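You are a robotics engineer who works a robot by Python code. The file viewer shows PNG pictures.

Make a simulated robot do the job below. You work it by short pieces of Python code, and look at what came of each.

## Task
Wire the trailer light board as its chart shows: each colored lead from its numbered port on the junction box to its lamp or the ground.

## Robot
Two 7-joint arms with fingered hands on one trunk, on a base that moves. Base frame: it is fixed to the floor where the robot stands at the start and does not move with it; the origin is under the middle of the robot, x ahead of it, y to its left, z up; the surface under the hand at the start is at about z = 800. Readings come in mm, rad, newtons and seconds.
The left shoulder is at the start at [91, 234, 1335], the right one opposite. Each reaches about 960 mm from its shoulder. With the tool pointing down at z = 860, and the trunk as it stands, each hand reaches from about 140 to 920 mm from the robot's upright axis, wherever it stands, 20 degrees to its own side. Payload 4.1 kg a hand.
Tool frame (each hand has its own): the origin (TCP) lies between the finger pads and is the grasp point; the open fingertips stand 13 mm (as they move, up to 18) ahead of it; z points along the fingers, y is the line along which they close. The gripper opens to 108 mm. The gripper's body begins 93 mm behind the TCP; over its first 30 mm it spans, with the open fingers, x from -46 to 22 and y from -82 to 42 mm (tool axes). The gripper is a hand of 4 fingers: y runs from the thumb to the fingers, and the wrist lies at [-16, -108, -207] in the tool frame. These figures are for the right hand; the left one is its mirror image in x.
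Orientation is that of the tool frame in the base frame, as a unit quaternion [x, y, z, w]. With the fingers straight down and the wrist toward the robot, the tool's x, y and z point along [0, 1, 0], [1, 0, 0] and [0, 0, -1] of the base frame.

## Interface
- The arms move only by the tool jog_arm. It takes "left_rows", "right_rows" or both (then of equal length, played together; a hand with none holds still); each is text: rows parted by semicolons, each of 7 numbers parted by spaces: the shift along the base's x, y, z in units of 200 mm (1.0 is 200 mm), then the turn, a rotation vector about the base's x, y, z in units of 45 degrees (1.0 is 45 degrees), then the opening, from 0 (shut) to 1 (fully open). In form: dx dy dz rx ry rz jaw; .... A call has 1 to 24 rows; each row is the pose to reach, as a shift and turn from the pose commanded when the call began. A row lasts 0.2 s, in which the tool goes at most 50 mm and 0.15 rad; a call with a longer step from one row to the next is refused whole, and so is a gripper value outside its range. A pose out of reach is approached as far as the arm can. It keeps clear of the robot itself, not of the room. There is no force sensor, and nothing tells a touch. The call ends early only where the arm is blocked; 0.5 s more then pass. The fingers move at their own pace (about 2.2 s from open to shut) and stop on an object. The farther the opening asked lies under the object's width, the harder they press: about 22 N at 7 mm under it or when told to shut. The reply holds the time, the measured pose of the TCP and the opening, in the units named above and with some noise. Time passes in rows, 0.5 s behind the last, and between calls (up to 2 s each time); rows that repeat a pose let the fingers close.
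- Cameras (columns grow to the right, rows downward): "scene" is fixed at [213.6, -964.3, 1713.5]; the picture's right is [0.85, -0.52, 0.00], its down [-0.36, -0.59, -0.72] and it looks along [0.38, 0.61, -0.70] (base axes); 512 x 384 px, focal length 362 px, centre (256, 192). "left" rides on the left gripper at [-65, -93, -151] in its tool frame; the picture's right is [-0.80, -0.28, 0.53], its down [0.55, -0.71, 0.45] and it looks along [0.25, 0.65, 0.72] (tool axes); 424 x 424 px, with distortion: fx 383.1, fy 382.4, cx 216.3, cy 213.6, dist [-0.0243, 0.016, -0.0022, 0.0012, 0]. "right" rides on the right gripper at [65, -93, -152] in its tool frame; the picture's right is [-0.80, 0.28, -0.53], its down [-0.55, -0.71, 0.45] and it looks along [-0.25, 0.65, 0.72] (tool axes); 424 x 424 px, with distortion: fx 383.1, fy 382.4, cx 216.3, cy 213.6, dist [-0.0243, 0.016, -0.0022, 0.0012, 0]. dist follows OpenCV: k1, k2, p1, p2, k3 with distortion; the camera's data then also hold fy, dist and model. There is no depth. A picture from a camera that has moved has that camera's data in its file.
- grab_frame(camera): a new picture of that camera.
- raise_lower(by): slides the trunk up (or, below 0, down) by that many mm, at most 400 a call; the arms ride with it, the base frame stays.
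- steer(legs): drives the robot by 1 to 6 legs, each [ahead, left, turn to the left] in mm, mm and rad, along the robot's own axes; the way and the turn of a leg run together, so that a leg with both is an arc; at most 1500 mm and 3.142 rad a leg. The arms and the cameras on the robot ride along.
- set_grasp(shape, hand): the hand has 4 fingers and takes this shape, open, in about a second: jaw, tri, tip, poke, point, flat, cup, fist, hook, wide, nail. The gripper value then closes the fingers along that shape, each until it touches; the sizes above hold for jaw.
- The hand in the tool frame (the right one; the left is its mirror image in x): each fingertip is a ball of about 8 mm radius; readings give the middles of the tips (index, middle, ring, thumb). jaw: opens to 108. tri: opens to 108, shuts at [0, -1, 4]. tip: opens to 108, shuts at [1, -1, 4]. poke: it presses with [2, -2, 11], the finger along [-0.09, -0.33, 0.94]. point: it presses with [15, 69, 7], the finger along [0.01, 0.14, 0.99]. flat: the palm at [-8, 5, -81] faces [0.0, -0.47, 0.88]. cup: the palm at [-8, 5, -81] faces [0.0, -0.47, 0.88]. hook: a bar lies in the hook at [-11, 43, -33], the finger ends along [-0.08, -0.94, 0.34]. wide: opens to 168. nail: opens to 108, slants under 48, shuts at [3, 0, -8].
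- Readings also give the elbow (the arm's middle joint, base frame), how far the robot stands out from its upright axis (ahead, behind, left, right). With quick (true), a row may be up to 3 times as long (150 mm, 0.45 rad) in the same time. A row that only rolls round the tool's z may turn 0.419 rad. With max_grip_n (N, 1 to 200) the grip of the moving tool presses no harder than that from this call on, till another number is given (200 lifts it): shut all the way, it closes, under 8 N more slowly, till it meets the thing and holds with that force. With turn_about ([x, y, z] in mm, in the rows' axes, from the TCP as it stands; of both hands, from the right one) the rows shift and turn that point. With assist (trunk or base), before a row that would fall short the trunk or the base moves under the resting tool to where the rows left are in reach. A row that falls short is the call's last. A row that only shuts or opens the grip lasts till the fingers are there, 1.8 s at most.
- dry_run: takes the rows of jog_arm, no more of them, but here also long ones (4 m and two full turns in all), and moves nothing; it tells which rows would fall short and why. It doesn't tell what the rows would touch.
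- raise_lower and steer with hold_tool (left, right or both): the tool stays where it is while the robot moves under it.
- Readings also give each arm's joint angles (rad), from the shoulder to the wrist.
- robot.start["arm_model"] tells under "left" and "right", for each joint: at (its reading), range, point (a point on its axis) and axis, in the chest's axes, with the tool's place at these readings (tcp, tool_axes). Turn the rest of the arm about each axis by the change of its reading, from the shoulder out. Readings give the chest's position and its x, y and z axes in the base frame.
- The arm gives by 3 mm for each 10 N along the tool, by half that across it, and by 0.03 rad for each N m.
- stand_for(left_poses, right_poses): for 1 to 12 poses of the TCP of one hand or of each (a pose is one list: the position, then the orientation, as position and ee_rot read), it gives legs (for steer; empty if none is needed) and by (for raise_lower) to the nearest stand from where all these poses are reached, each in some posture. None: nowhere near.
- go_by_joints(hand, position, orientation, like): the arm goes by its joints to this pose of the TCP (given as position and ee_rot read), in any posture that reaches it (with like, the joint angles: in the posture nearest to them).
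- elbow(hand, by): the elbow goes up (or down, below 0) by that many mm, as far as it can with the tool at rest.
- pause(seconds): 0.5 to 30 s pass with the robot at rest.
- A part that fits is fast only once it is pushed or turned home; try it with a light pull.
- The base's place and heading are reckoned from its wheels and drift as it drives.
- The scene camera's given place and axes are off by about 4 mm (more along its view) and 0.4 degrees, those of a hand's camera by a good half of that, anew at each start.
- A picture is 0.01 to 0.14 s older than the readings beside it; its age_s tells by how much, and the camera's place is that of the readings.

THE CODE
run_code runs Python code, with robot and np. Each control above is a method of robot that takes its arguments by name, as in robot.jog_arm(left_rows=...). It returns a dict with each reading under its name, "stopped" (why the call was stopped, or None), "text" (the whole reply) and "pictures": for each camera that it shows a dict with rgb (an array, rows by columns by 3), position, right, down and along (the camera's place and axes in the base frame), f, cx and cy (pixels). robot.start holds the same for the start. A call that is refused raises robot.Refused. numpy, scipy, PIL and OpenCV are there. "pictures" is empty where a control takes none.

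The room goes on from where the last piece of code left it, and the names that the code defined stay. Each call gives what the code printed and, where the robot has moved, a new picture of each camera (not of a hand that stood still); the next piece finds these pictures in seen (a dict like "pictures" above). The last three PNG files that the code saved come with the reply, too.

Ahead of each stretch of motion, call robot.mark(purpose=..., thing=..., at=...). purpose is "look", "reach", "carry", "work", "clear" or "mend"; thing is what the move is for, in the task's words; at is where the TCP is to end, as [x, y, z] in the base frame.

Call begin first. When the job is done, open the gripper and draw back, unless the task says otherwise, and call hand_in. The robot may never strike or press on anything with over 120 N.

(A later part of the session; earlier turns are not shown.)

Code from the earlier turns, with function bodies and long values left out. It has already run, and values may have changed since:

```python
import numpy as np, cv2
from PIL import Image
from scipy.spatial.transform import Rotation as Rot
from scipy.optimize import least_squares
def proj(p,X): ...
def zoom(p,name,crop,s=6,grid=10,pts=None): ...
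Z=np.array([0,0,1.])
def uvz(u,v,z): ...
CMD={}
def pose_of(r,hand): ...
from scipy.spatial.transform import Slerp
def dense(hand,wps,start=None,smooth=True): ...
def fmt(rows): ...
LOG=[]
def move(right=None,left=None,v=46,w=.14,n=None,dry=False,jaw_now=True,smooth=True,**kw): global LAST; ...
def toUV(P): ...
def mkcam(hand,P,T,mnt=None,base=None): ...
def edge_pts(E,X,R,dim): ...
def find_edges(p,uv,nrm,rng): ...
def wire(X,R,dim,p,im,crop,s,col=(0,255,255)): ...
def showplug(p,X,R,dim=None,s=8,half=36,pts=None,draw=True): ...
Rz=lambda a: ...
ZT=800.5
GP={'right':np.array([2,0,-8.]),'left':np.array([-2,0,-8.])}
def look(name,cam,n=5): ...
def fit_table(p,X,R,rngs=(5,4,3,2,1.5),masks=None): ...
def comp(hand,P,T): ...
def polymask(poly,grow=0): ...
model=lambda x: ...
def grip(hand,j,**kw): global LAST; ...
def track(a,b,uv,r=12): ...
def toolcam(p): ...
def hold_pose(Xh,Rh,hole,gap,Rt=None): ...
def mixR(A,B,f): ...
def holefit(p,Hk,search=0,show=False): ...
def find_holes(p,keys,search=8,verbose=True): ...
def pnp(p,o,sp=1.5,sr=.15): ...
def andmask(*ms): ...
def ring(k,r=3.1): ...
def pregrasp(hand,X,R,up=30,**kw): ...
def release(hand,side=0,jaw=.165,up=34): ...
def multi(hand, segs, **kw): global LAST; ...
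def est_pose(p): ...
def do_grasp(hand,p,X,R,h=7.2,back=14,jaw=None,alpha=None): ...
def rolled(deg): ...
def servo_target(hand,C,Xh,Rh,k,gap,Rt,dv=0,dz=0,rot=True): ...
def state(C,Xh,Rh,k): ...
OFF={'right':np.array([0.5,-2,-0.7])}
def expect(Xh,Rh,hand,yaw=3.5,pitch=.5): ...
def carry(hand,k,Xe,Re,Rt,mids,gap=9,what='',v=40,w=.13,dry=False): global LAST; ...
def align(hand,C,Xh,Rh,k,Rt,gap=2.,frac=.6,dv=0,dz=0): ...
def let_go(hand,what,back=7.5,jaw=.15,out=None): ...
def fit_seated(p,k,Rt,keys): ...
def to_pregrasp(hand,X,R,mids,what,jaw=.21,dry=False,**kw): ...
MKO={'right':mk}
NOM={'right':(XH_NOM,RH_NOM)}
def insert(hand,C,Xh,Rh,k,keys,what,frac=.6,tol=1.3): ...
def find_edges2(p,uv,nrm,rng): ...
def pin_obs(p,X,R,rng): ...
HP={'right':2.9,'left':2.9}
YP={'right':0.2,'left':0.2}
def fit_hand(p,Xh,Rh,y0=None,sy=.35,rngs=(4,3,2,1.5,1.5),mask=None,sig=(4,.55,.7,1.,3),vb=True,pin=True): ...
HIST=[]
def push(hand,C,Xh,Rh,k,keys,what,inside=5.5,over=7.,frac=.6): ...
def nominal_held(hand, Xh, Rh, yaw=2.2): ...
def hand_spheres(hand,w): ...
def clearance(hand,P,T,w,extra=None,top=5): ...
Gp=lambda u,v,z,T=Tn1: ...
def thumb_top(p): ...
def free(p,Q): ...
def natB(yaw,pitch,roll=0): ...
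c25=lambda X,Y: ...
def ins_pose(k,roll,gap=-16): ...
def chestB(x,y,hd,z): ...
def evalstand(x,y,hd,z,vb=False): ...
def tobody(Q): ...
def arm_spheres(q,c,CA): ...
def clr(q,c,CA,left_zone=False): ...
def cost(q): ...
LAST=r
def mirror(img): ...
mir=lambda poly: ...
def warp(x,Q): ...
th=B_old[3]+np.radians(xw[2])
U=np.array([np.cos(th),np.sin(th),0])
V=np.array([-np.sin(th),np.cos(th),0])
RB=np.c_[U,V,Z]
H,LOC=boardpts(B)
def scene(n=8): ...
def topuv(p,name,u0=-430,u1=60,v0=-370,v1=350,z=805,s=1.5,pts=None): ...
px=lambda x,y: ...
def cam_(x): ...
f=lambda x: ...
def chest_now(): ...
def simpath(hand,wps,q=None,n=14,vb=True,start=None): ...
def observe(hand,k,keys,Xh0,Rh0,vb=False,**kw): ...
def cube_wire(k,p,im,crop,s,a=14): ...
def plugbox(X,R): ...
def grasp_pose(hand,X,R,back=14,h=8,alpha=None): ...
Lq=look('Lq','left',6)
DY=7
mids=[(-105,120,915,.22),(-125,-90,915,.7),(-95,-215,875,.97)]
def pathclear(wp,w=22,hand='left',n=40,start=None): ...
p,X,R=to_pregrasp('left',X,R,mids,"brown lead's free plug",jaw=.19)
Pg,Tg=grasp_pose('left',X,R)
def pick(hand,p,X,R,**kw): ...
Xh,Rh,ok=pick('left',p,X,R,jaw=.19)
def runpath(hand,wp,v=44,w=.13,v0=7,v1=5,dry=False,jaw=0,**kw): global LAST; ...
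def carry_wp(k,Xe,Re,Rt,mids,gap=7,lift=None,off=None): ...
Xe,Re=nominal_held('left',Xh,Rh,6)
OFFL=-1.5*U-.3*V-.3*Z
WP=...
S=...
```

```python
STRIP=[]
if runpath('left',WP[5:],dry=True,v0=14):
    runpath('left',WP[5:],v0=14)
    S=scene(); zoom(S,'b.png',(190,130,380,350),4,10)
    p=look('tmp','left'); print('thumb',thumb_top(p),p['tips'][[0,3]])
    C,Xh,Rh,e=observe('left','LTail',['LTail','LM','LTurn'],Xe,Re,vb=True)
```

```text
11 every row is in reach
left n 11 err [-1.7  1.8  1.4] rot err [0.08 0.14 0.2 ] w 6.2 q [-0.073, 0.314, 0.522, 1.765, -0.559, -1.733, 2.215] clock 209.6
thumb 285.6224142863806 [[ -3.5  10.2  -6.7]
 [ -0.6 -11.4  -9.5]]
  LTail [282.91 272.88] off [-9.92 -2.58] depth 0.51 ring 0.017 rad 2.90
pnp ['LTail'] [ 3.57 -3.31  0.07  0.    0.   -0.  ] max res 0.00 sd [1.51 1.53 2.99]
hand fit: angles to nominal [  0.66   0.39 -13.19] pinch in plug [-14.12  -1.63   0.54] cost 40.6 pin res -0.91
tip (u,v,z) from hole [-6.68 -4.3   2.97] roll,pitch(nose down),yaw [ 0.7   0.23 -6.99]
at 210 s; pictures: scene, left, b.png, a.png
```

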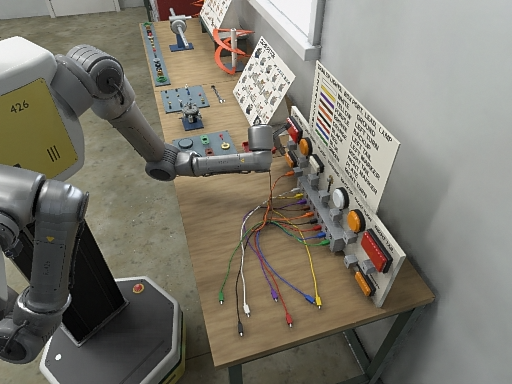

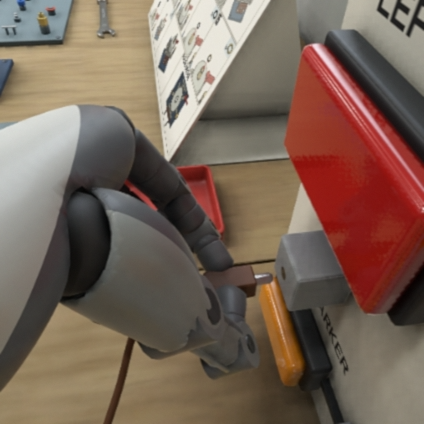

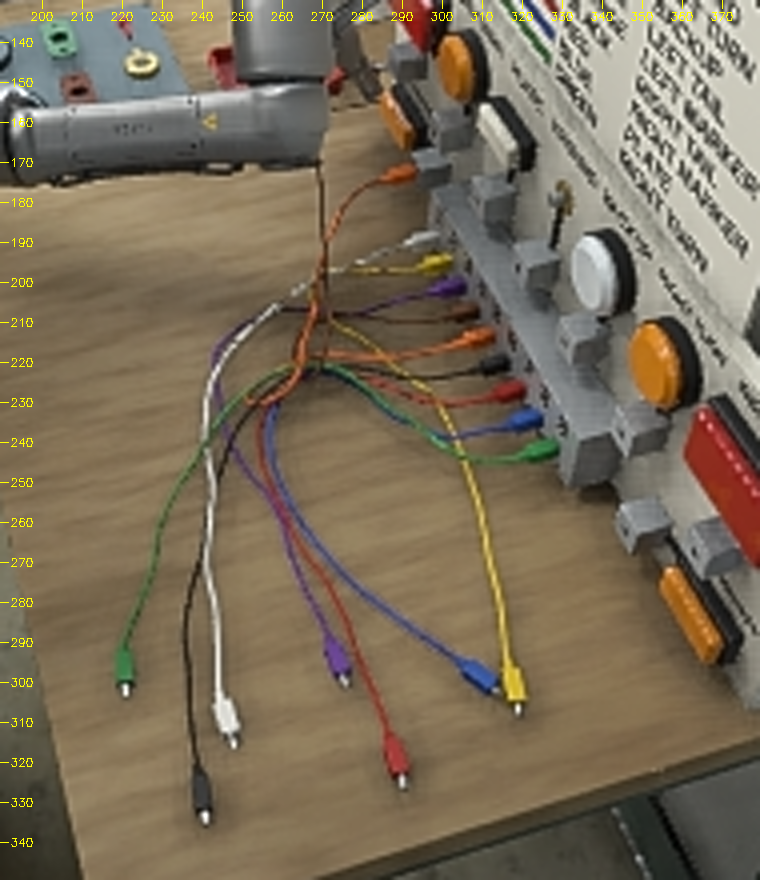

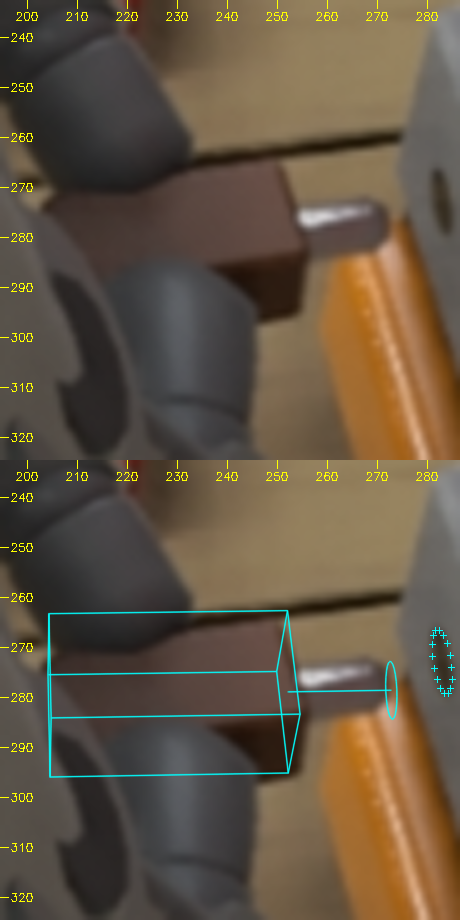

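```python
for k,Cc in HIST[-4:]: print(k,Cc['tool2'][0]-Cc['tool'][0],Cc['tool2'][0]-est_pose(Cc)[0])
print(Lq['tool'][0]-est_pose(Lq)[0])
BI=dict(cmd=np.array([2.1,-.65,.1]),est=np.array([2.8,-1.5,-.4]),rot=np.array([.1,-.05,-.18]))
def pnpL(p,o,free=True):
    P,T=p['tool']; ks=list(o); Pe=est_pose(p)[0]+BI['est']
    if free: Pe=.5*Pe+.5*(CMD['left'][0]+BI['cmd'])
    cam=lambda x:mkcam('left',P+x[:3],Rot.from_rotvec(np.radians(x[3:])).as_matrix()@T,None,p)
    f=lambda x:np.r_[((proj(cam(x),[H[k] for k in ks])-np.array([o[k] for k in ks]))/.12).ravel() if ks else [],(RB.T@(P+x[:3]-Pe))/[1.6,1.,.8],(x[3:]-BI['rot'])/.17]
    s=least_squares(f,np.r_[Pe-P,BI['rot']]); x=s.x
    q=cam(x); q['tool2']=(P+x[:3],Rot.from_rotvec(np.radians(x[3:])).as_matrix()@T)
    print('pnp',ks,'off prior (u,v,z)',RB.T@(P+x[:3]-Pe),'rot',x[3:],'| to cmd',P+x[:3]-CMD['left'][0],'to est',P+x[:3]-est_pose(p)[0],'sd',np.sqrt(np.diag(np.linalg.inv(s.jac.T@s.jac)))[:3])
    return q
def y0rule(p): return 1.95+(281.2-thumb_top(p))*.33
def fit_held(p,Xh0,Rh0,pin=True,tries=(0,),vb=True):
    y0=y0rule(p); best=None
    for dyaw in tries:
        Rs=Rh0@Rz(np.radians(dyaw)); back=(GP['left']-Xh0)@Rh0[:,0]; Xs=GP['left']+[0,y0,0]-Rs@[back,0,HP['left']]
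        buf=io.StringIO()
        with contextlib.redirect_stdout(buf): out=fit_hand(p,Xs,Rs,y0=y0,sy=.35,rngs=(3,2,1.5,1.2),pin=pin,sig=(3,.5,.7,1.,3))
        cst=float(buf.getvalue().split('cost')[1].split()[0]); ws=out[3][0][4].sum()
        if vb: print('  y0 %.2f'%y0,dyaw,buf.getvalue().strip(),'w %.1f'%ws)
        if best is None or cst-.5*ws<best[0]: best=(cst-.5*ws,out)
    return best[1][:2]
import io,contextlib
p=look('tmp','left',10); C=pnpL(p,find_holes(p,['LTail'],search=14,verbose=False))
Xh,Rh=fit_held(p,Xe,Re,tries=(-3,0,3))
X,R,e,a=state(C,Xh,Rh,'LTail')
Image.fromarray(np.hstack([showplug(C,X,R,None,7,52,draw=False),showplug(C,X,R,None,7,52,proj(C,ring('LTail')))])).save('a.png')
```

```text
LM [ 3.8  -1.96 -2.49] [ 3.65 -2.39 -1.17]
LM [ 2.53 -1.07  0.44] [ 2.39 -2.31  0.18]
LM [ 2.02 -1.7   0.91] [ 1.96 -2.85  1.03]
LTail [ 3.57 -3.31  0.07] [ 3.17 -4.    0.61]
[ 1.06 -1.02  0.35]
pnp ['LTail'] off prior (u,v,z) [ 0.98 -0.64 -0.18] rot [ 0.1  -0.05 -0.19] | to cmd [ 2.56 -0.7   0.09] to est [ 3.86 -3.22 -0.74] sd [0.36 0.37 0.71]
  y0 0.54 -3 hand fit: angles to nominal [-2.91  0.67 -6.  ] pinch in plug [-14.94  -0.64   3.15] cost 16.4 pin res -0.06 w 20.2
  y0 0.54 0 hand fit: angles to nominal [-3.04  0.76 -5.78] pinch in plug [-14.95  -0.63   3.18] cost 15.9 pin res -0.08 w 20.2
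  y0 0.54 3 hand fit: angles to nominal [-3.15  0.88 -5.48] pinch in plug [-14.97  -0.62   3.24] cost 16.3 pin res -0.11 w 20.2
tip (u,v,z) from hole [-5.44 -1.51 -1.12] roll,pitch(nose down),yaw [-2.91  0.35  0.22]
at 210 s; pictures: a.png
```

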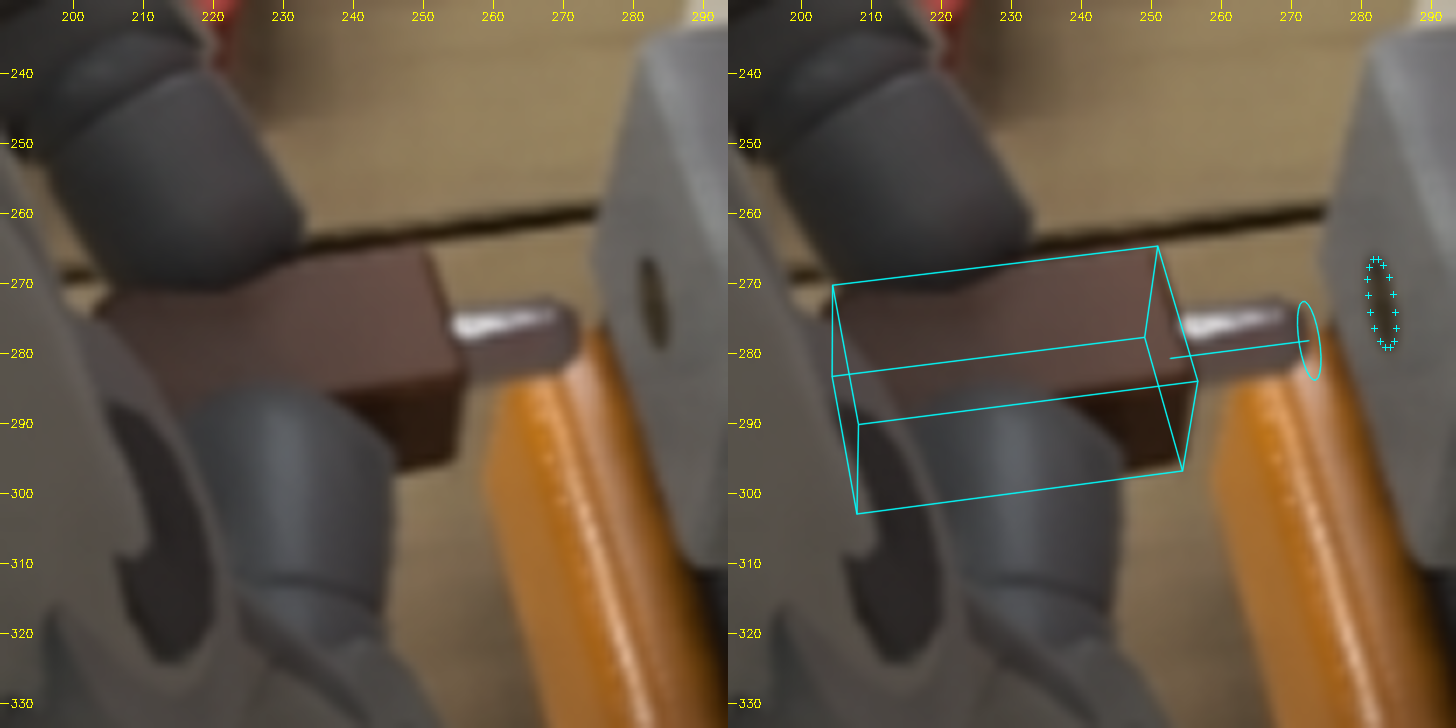

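```python
def cube_samples(k,a=13.6,u0=.5):
    E=[]
    for A_,B_,n in [((u0,-a,a),(u0,a,a),12),((u0,-a,a),(u0,-a,-a),8),((u0,-a,a),(14,-a,a),8),((u0,a,a),(14,a,a),6),((u0,a,a),(u0,a,0),4),((u0,-a,-a),(14,-a,-a),6)]:
        A_=np.array(A_);B_=np.array(B_)
        for t in np.linspace(.15,.85,n): E.append(np.r_[H[k]+RB@(A_+(B_-A_)*t),RB@(B_-A_)/np.linalg.norm(B_-A_)])
    return np.array(E)
def cube_obs(C,E,rng):
    uv=proj(C,E[:,:3]); tg=proj(C,E[:,:3]+E[:,3:])-uv; tg/=np.linalg.norm(tg,axis=1)[:,None]; nr=np.c_[-tg[:,1],tg[:,0]]
    e,w=find_edges(C,uv,nr,rng); return uv,e,nr,w
def cube_ref(C,k):
    E=cube_samples(k); uv,e,nr,w=cube_obs(C,E,3); return E,((e-uv)*nr).sum(1),w
def cube_track(p,k,ref,o,P0):
    E,off,w0=ref; P,T=p['tool']; ks=list(o)
    cam=lambda x:mkcam('left',P+x[:3],Rot.from_rotvec(np.radians(x[3:])).as_matrix()@T,None,p)
    def obs(x,rng):
        c=cam(x); uv=proj(c,E[:,:3]); tg=proj(c,E[:,:3]+E[:,3:])-uv; tg/=np.linalg.norm(tg,axis=1)[:,None]; nr=np.c_[-tg[:,1],tg[:,0]]
        e,w=find_edges(c,uv+nr*off[:,None],nr,rng); return e-nr*off[:,None],nr,w*w0
    x=np.r_[P0-P,BI['rot']]
    for rng in (6,4,2.5,2):
        e,nr,w=obs(x,rng)
        f=lambda x:np.r_[((proj(cam(x),E[:,:3])-e)*nr).sum(1)*w/.5,((proj(cam(x),[H[k] for k in ks])-np.array([o[k] for k in ks]))/.2).ravel() if ks else [],RB.T@(P+x[:3]-P0)/[2,1.2,.8],(x[3:]-BI['rot'])/.17]
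        s=least_squares(f,x,loss='soft_l1'); x=s.x
    q=cam(x); q['tool2']=(P+x[:3],Rot.from_rotvec(np.radians(x[3:])).as_matrix()@T)
    print('cube track',ks,'off prior',RB.T@(P+x[:3]-P0),'cost %.1f w %.1f'%(s.cost,w.sum())); return q
def strip(C,X,R,k):
    a_=showplug(C,X,R,None,5,46,draw=False);b_=showplug(C,X,R,None,5,46,proj(C,np.vstack([ring(k),cube_samples(k)[:,:3]])))
    STRIP.append(np.vstack([a_,b_])); Image.fromarray(np.hstack(STRIP[-3:])).save('a.png')
def obs_free(k,keys,Xe,Re,tries=(-2.5,0,2.5)):
    p=look('tmp','left',8); C=pnpL(p,find_holes(p,keys,search=14,verbose=True)); HIST.append((k,C))
    Xh,Rh=fit_held(p,Xe,Re,tries=tries); X,R,e,a=state(C,Xh,Rh,k); strip(C,X,R,k)
    Image.fromarray(np.hstack([showplug(C,X,R,None,7,52,draw=False),showplug(C,X,R,None,7,52,proj(C,ring(k)))])).save('a.png')
    return C,Xh,Rh,e
def obs_in(k,keys,Xh,Rh,ref,b,pin):
    p=look('tmp','left',8); C=cube_track(p,k,ref,find_holes(p,[x for x in keys if x!=k],search=14,verbose=False),est_pose(p)[0]+b); HIST.append((k,C))
    Xh,Rh=fit_held(p,Xh,Rh,pin=pin); X,R,e,a=state(C,Xh,Rh,k); strip(C,X,R,k)
    return C,Xh,Rh,e
def pushL(C,Xh,Rh,k,keys,what,inside=6.,over=7.,frac=.6):
    robot.mark(purpose="work",thing=what,at=(H[k]-12*U).round().tolist())
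    ref=cube_ref(C,k); b=.5*(C['tool2'][0]-est_pose(C)[0])+.5*BI['est']
    P,T=align('left',C,Xh,Rh,k,None,gap=0,frac=frac)
    g=-state(C,Xh,Rh,k)[2][0]; g1=min(1.2,g-.2)
    multi('left',[('path',[(P-g1*U,T,0)],3.6,.05),('path',[(P+inside*U,T,0)],3.6,.05)])
    C,Xh,Rh,e1=obs_in(k,keys,Xh,Rh,ref,b,False)
    if e1[0]<2.2 or np.hypot(e1[1],e1[2])>2.:
        print('NOT ENTERED'); return C,Xh,Rh,e1,False,ref,b
    P,T,_=CMD['left']
    move(left=[(P+(9.4-inside+over)*U,T,0)],v=4.5)
    C,Xh,Rh,e2=obs_in(k,keys,Xh,Rh,ref,b,False)
    return C,Xh,Rh,e2,e2[0]>8.7,ref,b
STRIP=[]; strip(C,X,R,'LTail')
C,Xh,Rh,e,ok,ref,b=pushL(C,Xh,Rh,'LTail',['LTail'],"brown plug into LEFT TAIL"); print(ok)
```

```text
tip (u,v,z) from hole [-5.44 -1.51 -1.12] roll,pitch(nose down),yaw [-2.91  0.35  0.22]
left n 5 err [-2.   2.6 -0.7] rot err [-0.06  0.21  0.15] w 7.8 q [-0.066, 0.339, 0.52, 1.735, -0.541, -1.724, 2.227] clock 211.2
cube track [] off prior [ 0.51 -0.68  0.49] cost 4.4 w 40.5
  y0 0.47 0 hand fit: angles to nominal [-2.31  0.59 -7.08] pinch in plug [-13.74  -0.55   1.02] cost 18.1 pin res -0.46 w 18.6
tip (u,v,z) from hole [ 3.7  -0.27  1.06] roll,pitch(nose down),yaw [-2.28 -0.   -1.22]
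left n 4 err [-6.5  3.2  1.3] rot err [ 0.   -0.02  0.3 ] w 8.0 q [-0.052, 0.349, 0.524, 1.707, -0.538, -1.714, 2.231]
cube track [] off prior [ 0.34 -0.17  0.41] cost 8.2 w 40.3
  y0 0.87 0 hand fit: angles to nominal [-2.11  0.69 -5.73] pinch in plug [-13.6   -0.78   2.4 ] cost 7.2 pin res -1.62 w 16.2
tip (u,v,z) from hole [9.64 0.34 0.76] roll,pitch(nose down),yaw [-1.96 -0.07  0.19]
True
at 213 s; pictures: scene, left, a.png
```

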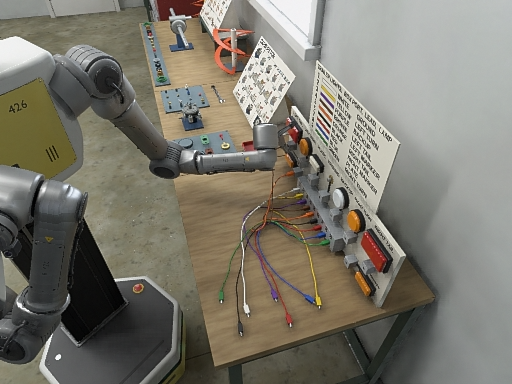

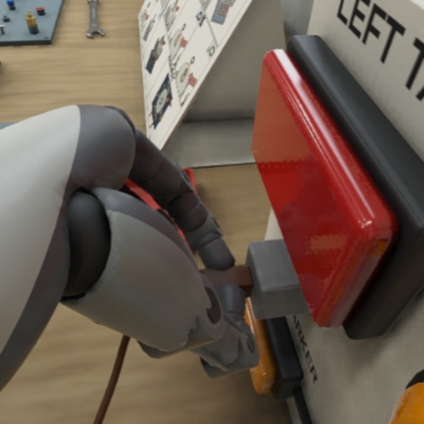

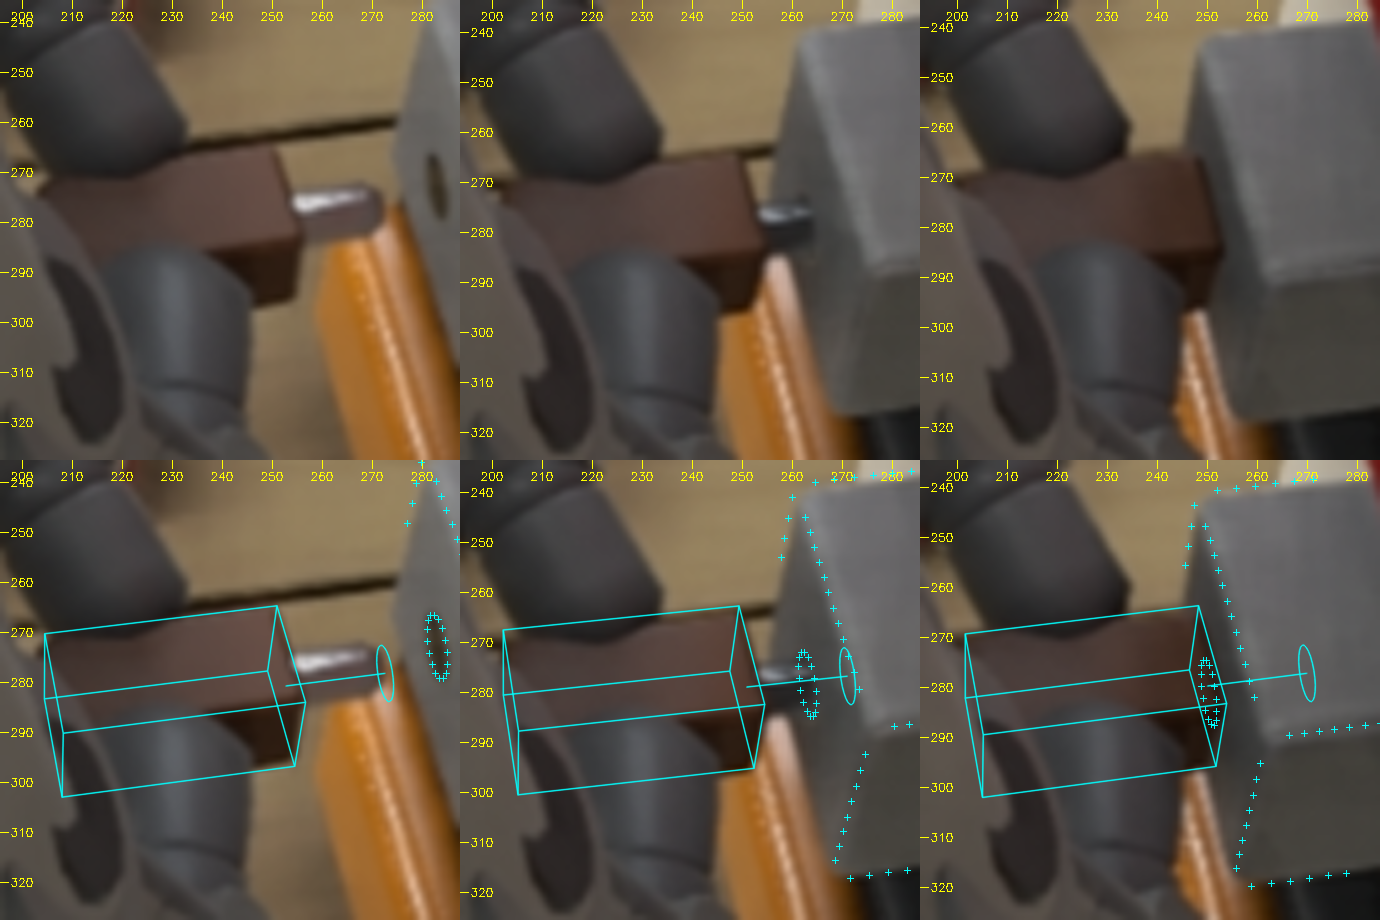

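```python
S=scene(16)
im=topuv(S,None,-160,-60,-330,-200,z=805.7,s=7)
im2=topuv(S,None,-400,-60,-350,-100,z=805.7,s=2.6)
Image.fromarray(im).save('a.png'); Image.fromarray(im2).save('b.png')
```

```text
at 213 s; pictures: a.png, b.png
```

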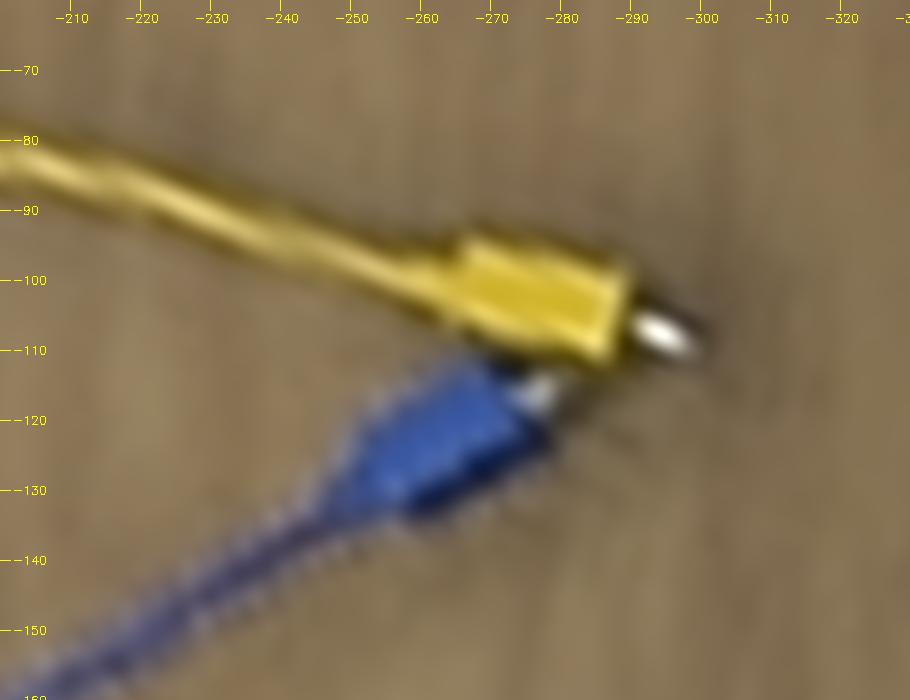

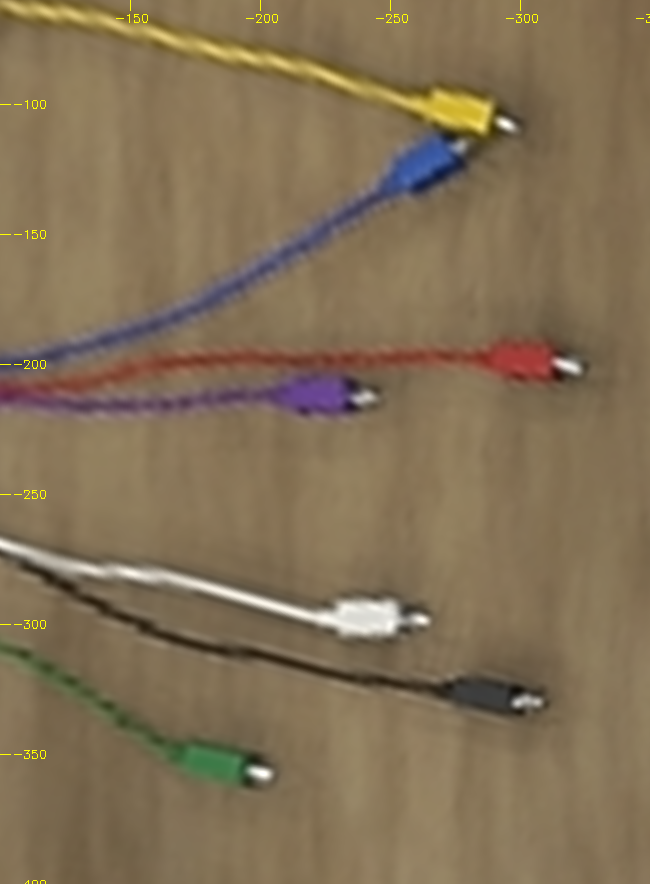

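```python
def plug_at(u,v,yaw): return uvz(u,v,ZT+5.2),Rz(th+np.radians(yaw))
def release_check(k,keys,what,ref,b,Rt=None):
    let_go('left',what)
    p=look('rel_'+k,'left',6); C=cube_track(p,k,ref,find_holes(p,[x for x in keys if x!=k],search=14,verbose=False),est_pose(p)[0]+b)
    Rt=RB if Rt is None else Rt
    Image.fromarray(np.hstack([showplug(C,H[k]-.3*U,Rt,None,6,46,draw=False),showplug(C,H[k]-.3*U,Rt,None,6,46,proj(C,cube_samples(k)[:,:3]))])).save('b.png')
    return C
release_check('LTail',['LTail'],"brown plug in LEFT TAIL",ref,b)
DY=4
X,R=plug_at(-116.5,-272.5,-60)
mids=[(-100,170,950,.2),(-140,-60,935,.65),(-145,-215,880,.96)]
Pp,Tp=pregrasp('left',X,R); P,T,_=CMD['left']
wp=[(uvz(*m[:3]),mixR(T,Tp,m[3]),.19) for m in mids]+[(Pp,Tp,.19)]
print(pathclear(wp)); simpath('left',wp,n=4)
r=move(left=wp,v=44,dry=True)
if 'every row is in reach' in r['text']:
    p,X,R=to_pregrasp('left',X,R,mids,"blue lead's free plug",jaw=.19)
    Xy,Ry=fit_table(p,*plug_at(-105.5,-288.5,-103),masks=[MKO['left']]); print('yellow',toUV(Xy),np.degrees(np.arctan2(Ry[1,0],Ry[0,0])-th))
    im=showplug(p,X,R,None,7,60)
    Image.fromarray(np.hstack([showplug(p,X,R,None,6,60,draw=False),showplug(p,X,R,None,6,60)])).save('a.png')
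```

```text
left n 7 err [-0.6  1.6 -0.5] rot err [-0.09 -0.15  0.15] w 15.7 q [-0.063, 0.335, 0.538, 1.831, -0.553, -1.794, 2.162] clock 215.3
cube track [] off prior [-0.56 -0.42 -0.26] cost 4.4 w 38.2
[(29.4, 'thumb', 'tail1', (np.float64(-20.0), np.float64(274.0), np.float64(937.0))), (29.9, 'thumb', 'table', (np.float64(-136.0), np.float64(-272.0), np.float64(831.0))), (41.2, 'thumb', 'tail1', (np.float64(-31.0), np.float64(263.0), np.float64(939.0))), (42.3, 'thumb', 'table', (np.float64(-138.0), np.float64(-260.0), np.float64(843.0)))]
[-20. 274. 937.] q [-0.06  0.34  0.53  1.82 -0.56 -1.79  2.17] m 0.21 e 0.0 elbow [-426.  262.  961.] wrist [-140.  151. 1096.]
[-106.  154.  950.] q [-0.1   0.18  0.26  2.09 -0.7  -1.87  2.08] m 0.14 e 0.0 elbow [-486.  238.  942.] wrist [-254.   66. 1109.]
[-135.    4.  942.] q [-0.01  0.13  0.    2.03 -0.75 -1.8   2.03] m 0.21 e 0.0 elbow [-489.  189.  938.] wrist [-302.  -35. 1101.]
[-147. -146.  912.] q [ 0.13  0.11 -0.16  1.81 -0.7  -1.63  2.03] m 0.37 e 0.0 elbow [-471.  136.  944.] wrist [-317. -131. 1072.]
[-136. -272.  831.] q [ 0.3   0.1  -0.25  1.35 -0.64 -1.33  2.17] m 0.50 e 0.0 elbow [-442.   78.  963.] wrist [-299. -223.  991.]
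16 rows: every row is in reach
left fingertips at the last pose, as now bent (base frame): [[592.0, -624.0, 838.0], [563.0, -597.0, 868.0], [553.0, -580.0, 865.0], [560.0, -632.0, 839.0]]
left n 16 err [-0.9  1.2  1.1] rot err [-0.04 -0.27 -0.02] w 18.5 q [0.309, 0.234, -0.414, 1.401, -0.515, -1.419, 2.283]
plug moved [-2.31 -0.84  0.  ] yaw -77.8144981238132 uv [-118.49 -273.95  805.7 ]
yellow [-107.88 -288.65  805.7 ] -103.93187312495795
at 219 s; pictures: scene, left, b.png, a.png
```

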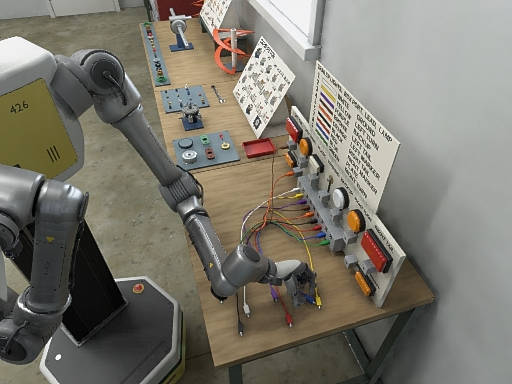

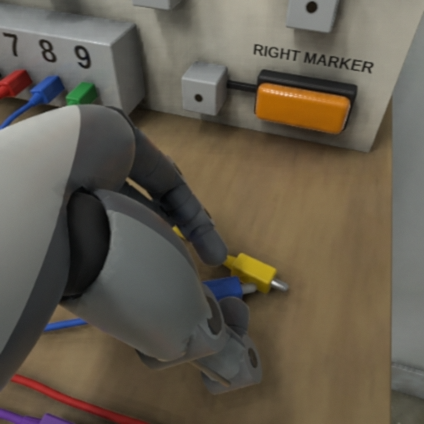

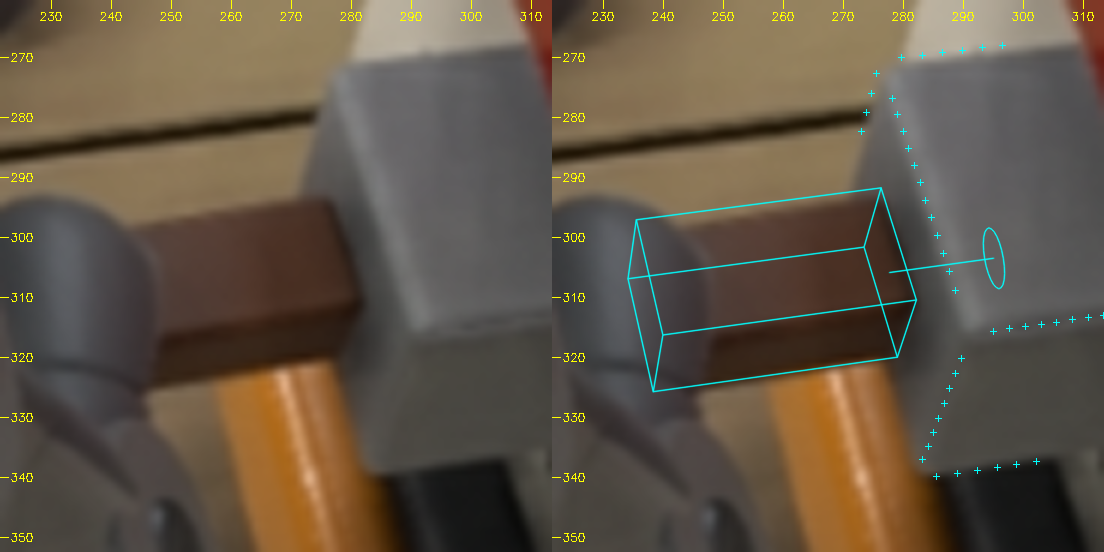

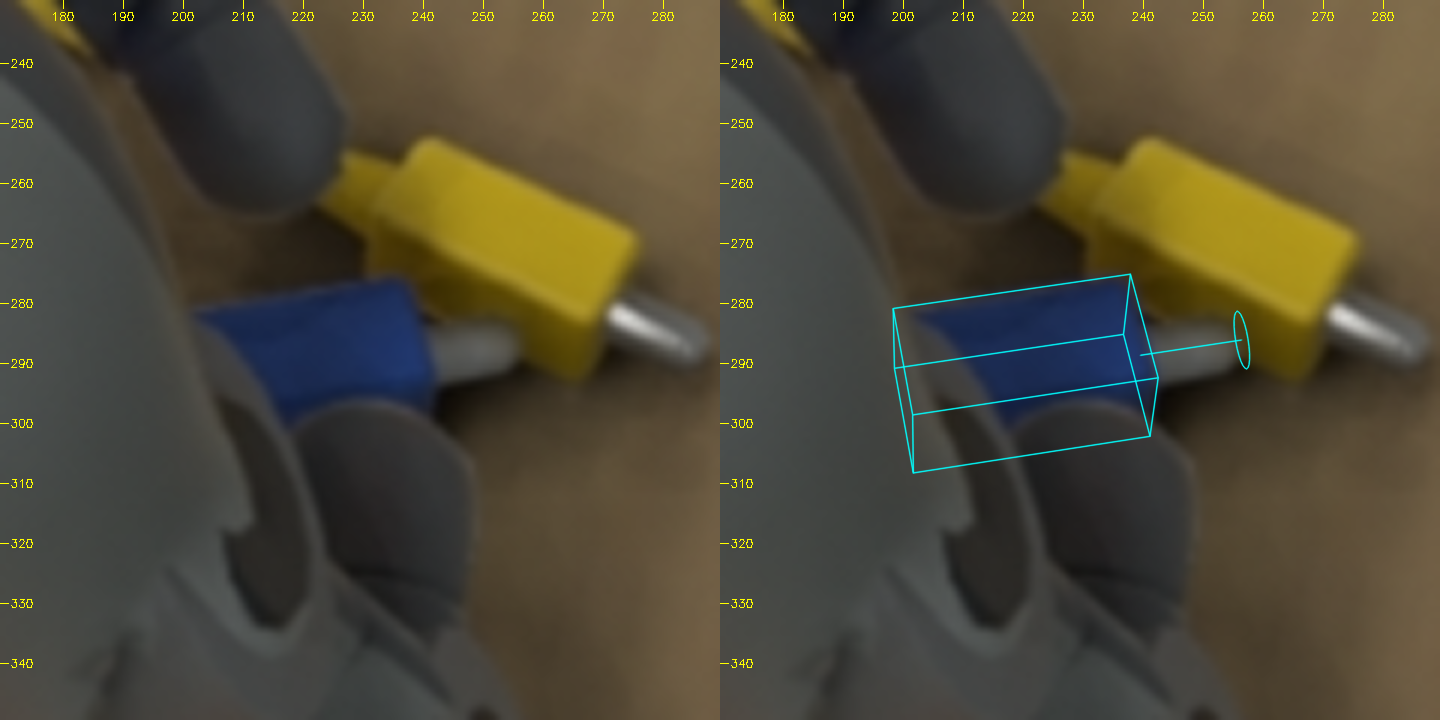

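```python
Xh,Rh,ok=pick('left',p,X,R,jaw=.158)
S=scene(); topuv(S,'a.png',-430,60,-370,300,s=1.5)
```

```text
offset [ 0.87 -1.16  0.37]
left n 5 err [-0.5  2.5  2.1] rot err [-0.09  0.05  0.24] w 7.5 q [0.293, 0.25, -0.41, 1.328, -0.508, -1.314, 2.311] clock 220.8
[[ -3.5  12.2  -6.7]
 [ -1.5 -13.   -8.1]]
hand fit: angles to nominal [-0.17  0.12 -4.74] pinch in plug [-14.43  -0.48   2.47] cost 2.1 pin res -0.05
hold ok True
at 221 s; pictures: scene, left, b.png, a.png
```

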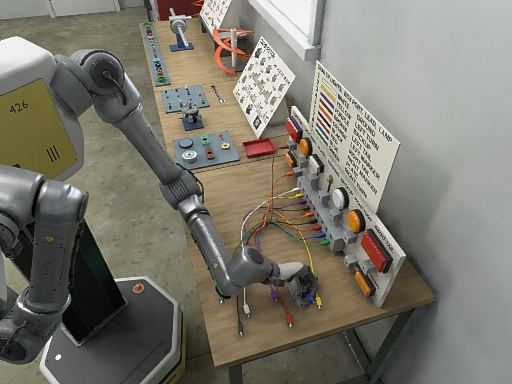

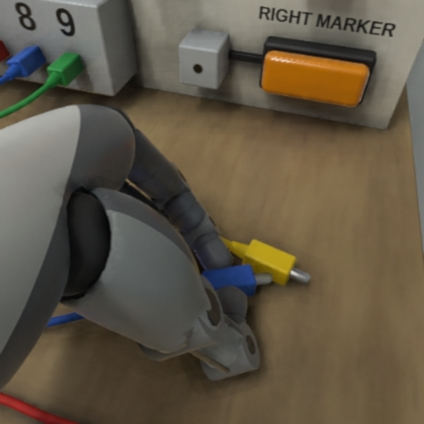

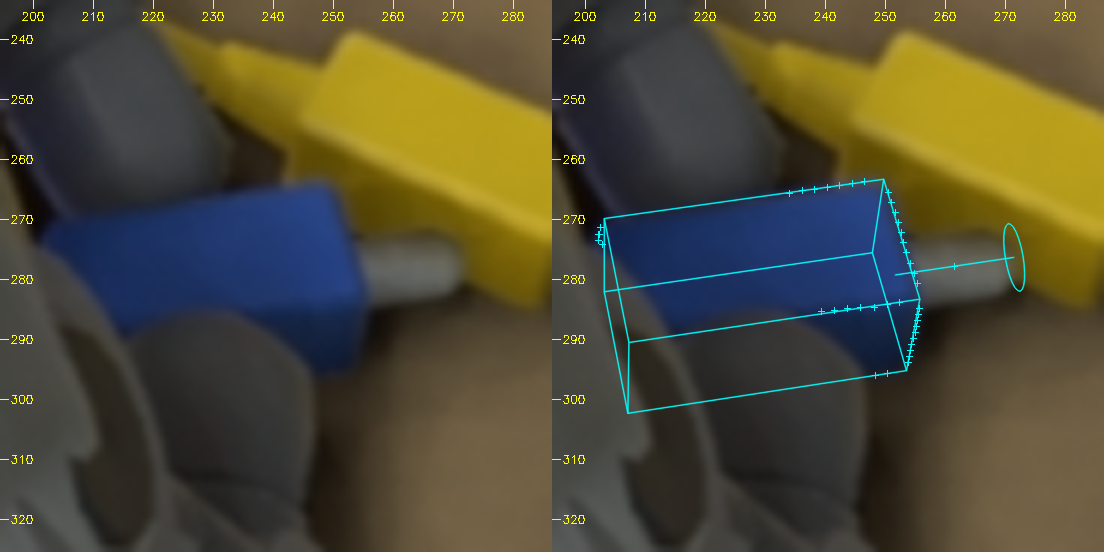

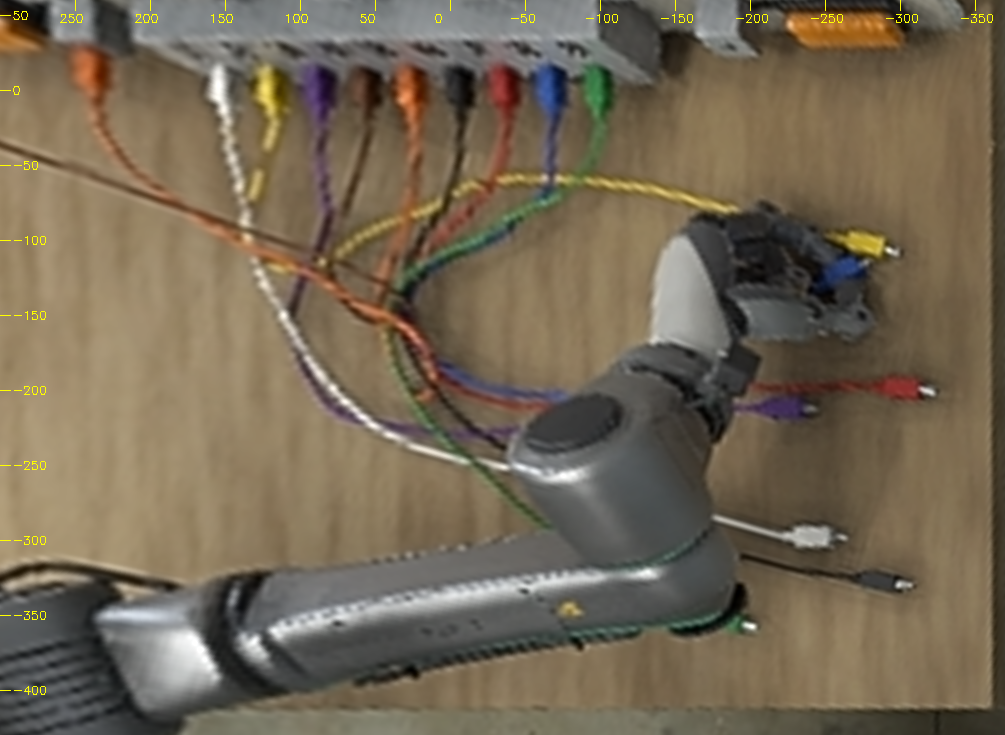

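```python
def set_bias(k):
    f=(LOC[k][1]+260)/(240+260)
    BI['cmd']=f*np.array([2.3,-.7,.1])+(1-f)*np.array([-.6,1.3,.3]); BI['est']=f*np.array([3.3,-2.5,-.5])+(1-f)*np.array([.3,.3,-.5])
def do_carry(k,Xh,Rh,Rt,mids,what,keys,yaw=5,gap=6,lift=None,v=44):
    global STRIP
    set_bias(k); YP['left']=1.2
    Xe,Re=nominal_held('left',Xh,Rh,yaw)
    WP=carry_wp(k,Xe,Re,Rt,mids,gap=gap,lift=lift,off=-BI['cmd'])
    print([c for c in pathclear(WP,w=10) if c[2]!='table'][:2]); simpath('left',WP,n=4)
    if not runpath('left',WP,dry=True,v=v): return None
    robot.mark(purpose="carry",thing=what,at=WP[-1][0].round().tolist())
    runpath('left',WP,v=v,max_grip_n=200); STRIP=[]
    S=scene(); zoom(S,'b.png',(190,130,380,350),4,10)
    return obs_free(k,keys,Xe,Re)
keys=['PL','LTurn','GND','LTail']
out=do_carry('PL',Xh,Rh,RB,[(-135,-205,880,.15),(-135,-60,932,.55),(-90,55,936,.92)],"blue lead to PLATE",keys)
if out: C,Xh,Rh,e=out
```

```text
[(23.4, 'thumb', 'sPL', (np.float64(-17.0), np.float64(81.0), np.float64(906.0)))]
[-122. -265.  800.] q [ 0.31  0.25 -0.41  1.3  -0.5  -1.3   2.31] m 0.65 e 0.0 elbow [-401.  103.  969.] wrist [-284. -211.  961.]
[-137. -194.  886.] q [ 0.22  0.24 -0.32  1.66 -0.56 -1.65  2.22] m 0.35 e 0.0 elbow [-418.  129.  958.] wrist [-307. -174. 1046.]
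[-137.  -78.  930.] q [ 0.14  0.22 -0.19  1.86 -0.67 -1.93  2.25] m 0.07 e 0.0 elbow [-436.  156.  949.] wrist [-304. -117. 1089.]
[-109.   33.  936.] q [ 0.11  0.17  0.06  1.86 -0.77 -2.01  2.27] m 0.00 e 0.0 elbow [-449.  161.  946.] wrist [-252.  -63. 1095.]
[-17.  81. 906.] q [ 0.22  0.26  0.26  1.55 -0.7  -1.89  2.38] m 0.11 e 0.0 elbow [-397.  145.  964.] wrist [-139.  -41. 1065.]
16 every row is in reach
left n 16 err [-1.1  0.9  0.3] rot err [-0.1  -0.13  0.18] w 8.5 q [0.215, 0.23, 0.295, 1.566, -0.735, -1.876, 2.363] clock 224.5
  PL [283.45 271.98] off [-5.38 -1.81] depth 0.48 ring 0.020 rad 2.95
  LTurn [241.41 155.35] off [-4.86 -1.79] depth 0.38 ring 0.035 rad 3.09
  LTail [212.38  80.35] off [-5.12  1.98] depth 0.58 ring 0.459 rad 4.48
pnp ['PL', 'LTurn'] off prior (u,v,z) [ 0.34 -0.07 -0.72] rot [ 0.02 -0.01 -0.24] | to cmd [ 1.42 -0.35 -1.03] to est [ 2.93 -1.66 -0.75] sd [0.24 0.23 0.45]
  y0 1.44 -2.5 hand fit: angles to nominal [-1.83  0.3  -1.96] pinch in plug [-14.62  -1.37   2.8 ] cost 8.8 pin res 0.09 w 20.6
  y0 1.44 0 hand fit: angles to nominal [-1.85  0.33 -1.94] pinch in plug [-14.62  -1.37   2.8 ] cost 8.2 pin res 0.08 w 20.6
  y0 1.44 2.5 hand fit: angles to nominal [-1.87  0.41 -1.81] pinch in plug [-14.63  -1.36   2.8 ] cost 7.8 pin res 0.08 w 20.6
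tip (u,v,z) from hole [-5.99  1.15 -1.52] roll,pitch(nose down),yaw [-1.93 -0.18  3.12]
at 224 s; pictures: scene, left, b.png, a.png
```

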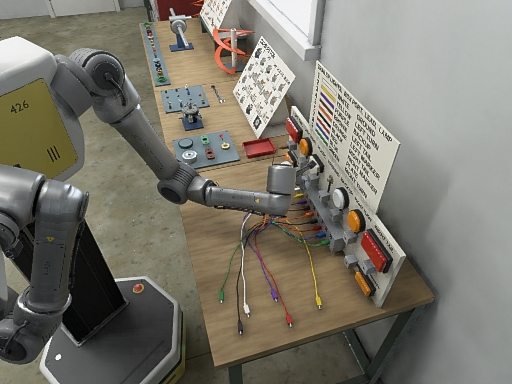

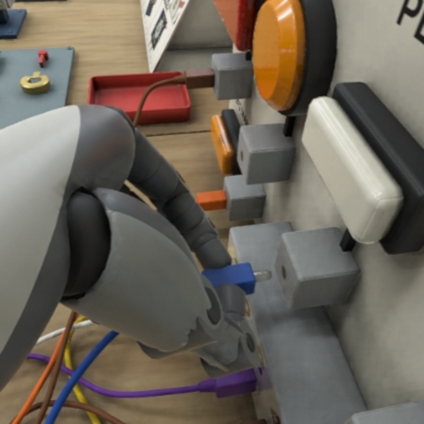

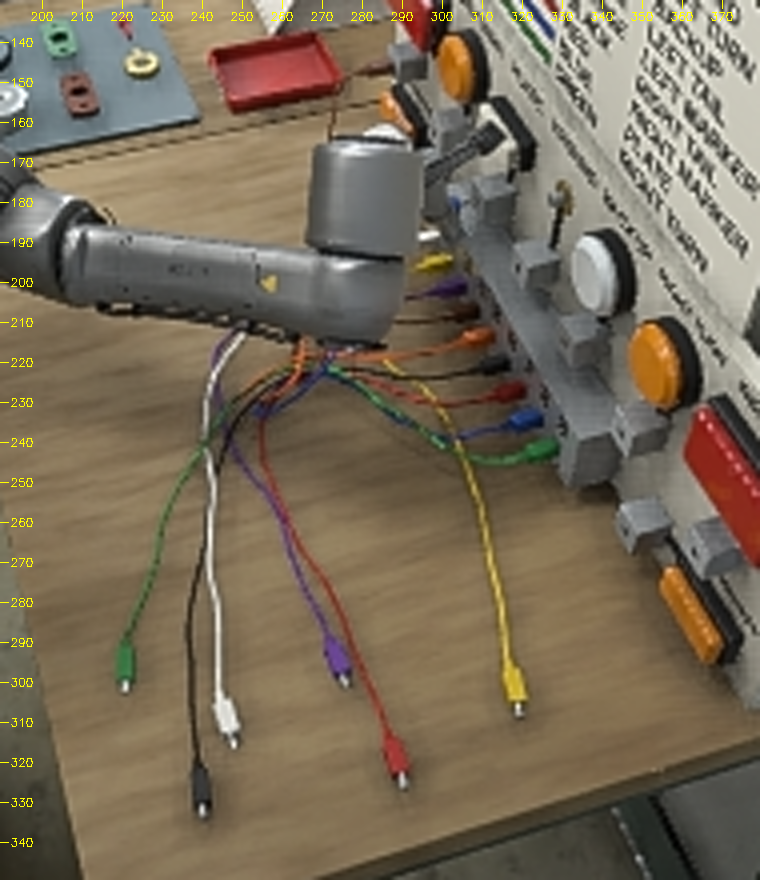

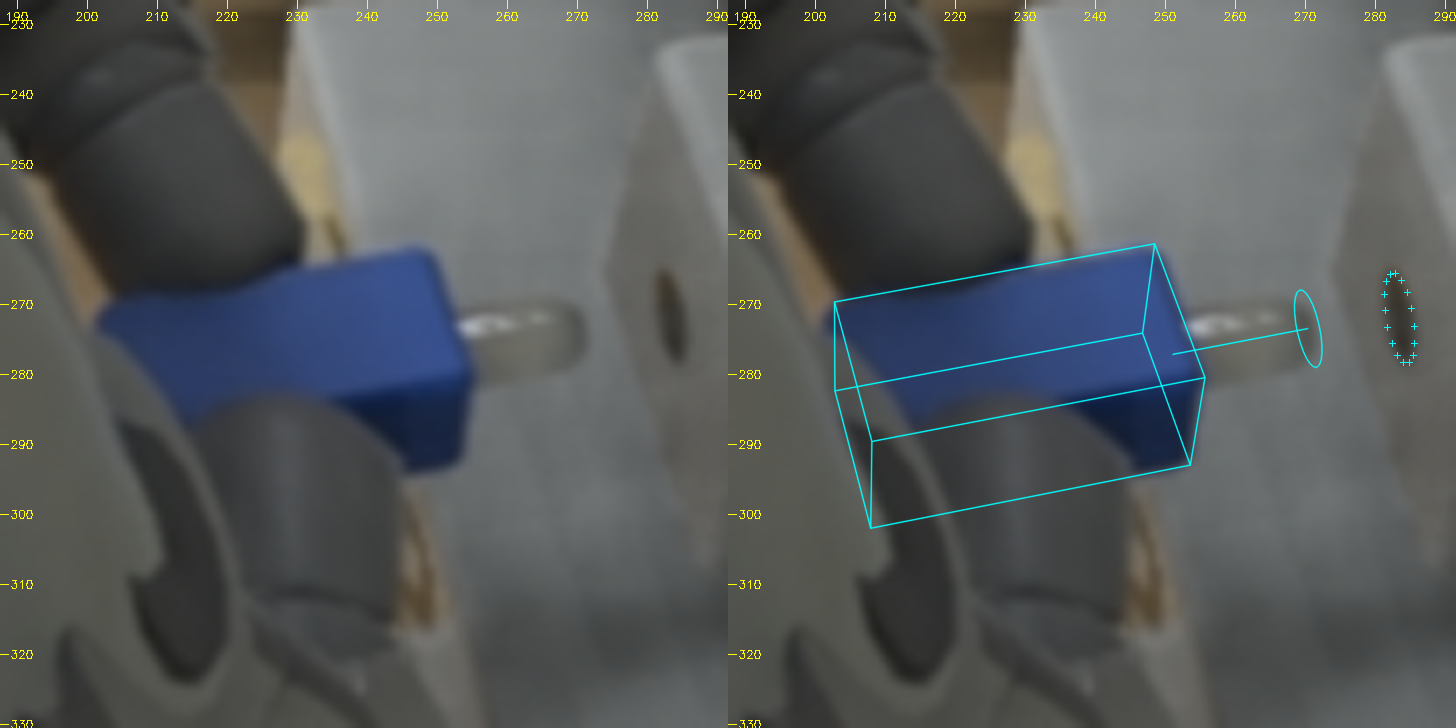

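```python
keys=['PL','LTurn']
C,Xh,Rh,e,ok,ref,b=pushL(C,Xh,Rh,'PL',keys,"blue plug into PLATE"); print(ok)
```

```text
tip (u,v,z) from hole [-5.99  1.15 -1.52] roll,pitch(nose down),yaw [-1.93 -0.18  3.12]
left n 5 err [-1.1  1.3  1. ] rot err [0.09 0.07 0.31] w 8.8 q [0.237, 0.215, 0.347, 1.545, -0.763, -1.819, 2.306] clock 226.0
cube track ['LTurn'] off prior [ 0.04 -0.05  0.36] cost 7.9 w 38.6
  y0 1.58 0 hand fit: angles to nominal [-2.52  0.89 -4.62] pinch in plug [-13.65  -1.62   2.76] cost 6.6 pin res -0.05 w 18.0
tip (u,v,z) from hole [3.94 0.04 0.14] roll,pitch(nose down),yaw [-2.31  0.53 -1.44]
left n 4 err [-8.5  3.5  1.7] rot err [ 0.08 -0.07  0.3 ] w 9.3 q [0.248, 0.223, 0.351, 1.52, -0.759, -1.812, 2.309]
cube track ['LTurn'] off prior [0.44 0.07 0.21] cost 8.8 w 35.7
  y0 1.86 0 hand fit: angles to nominal [-3.08  1.54 -5.59] pinch in plug [-11.46  -1.89   2.89] cost 5.3 pin res -0.01 w 14.9
tip (u,v,z) from hole [ 6.33 -0.53  0.53] roll,pitch(nose down),yaw [-2.91  1.   -2.37]
False
at 228 s; pictures: scene, left, a.png
```

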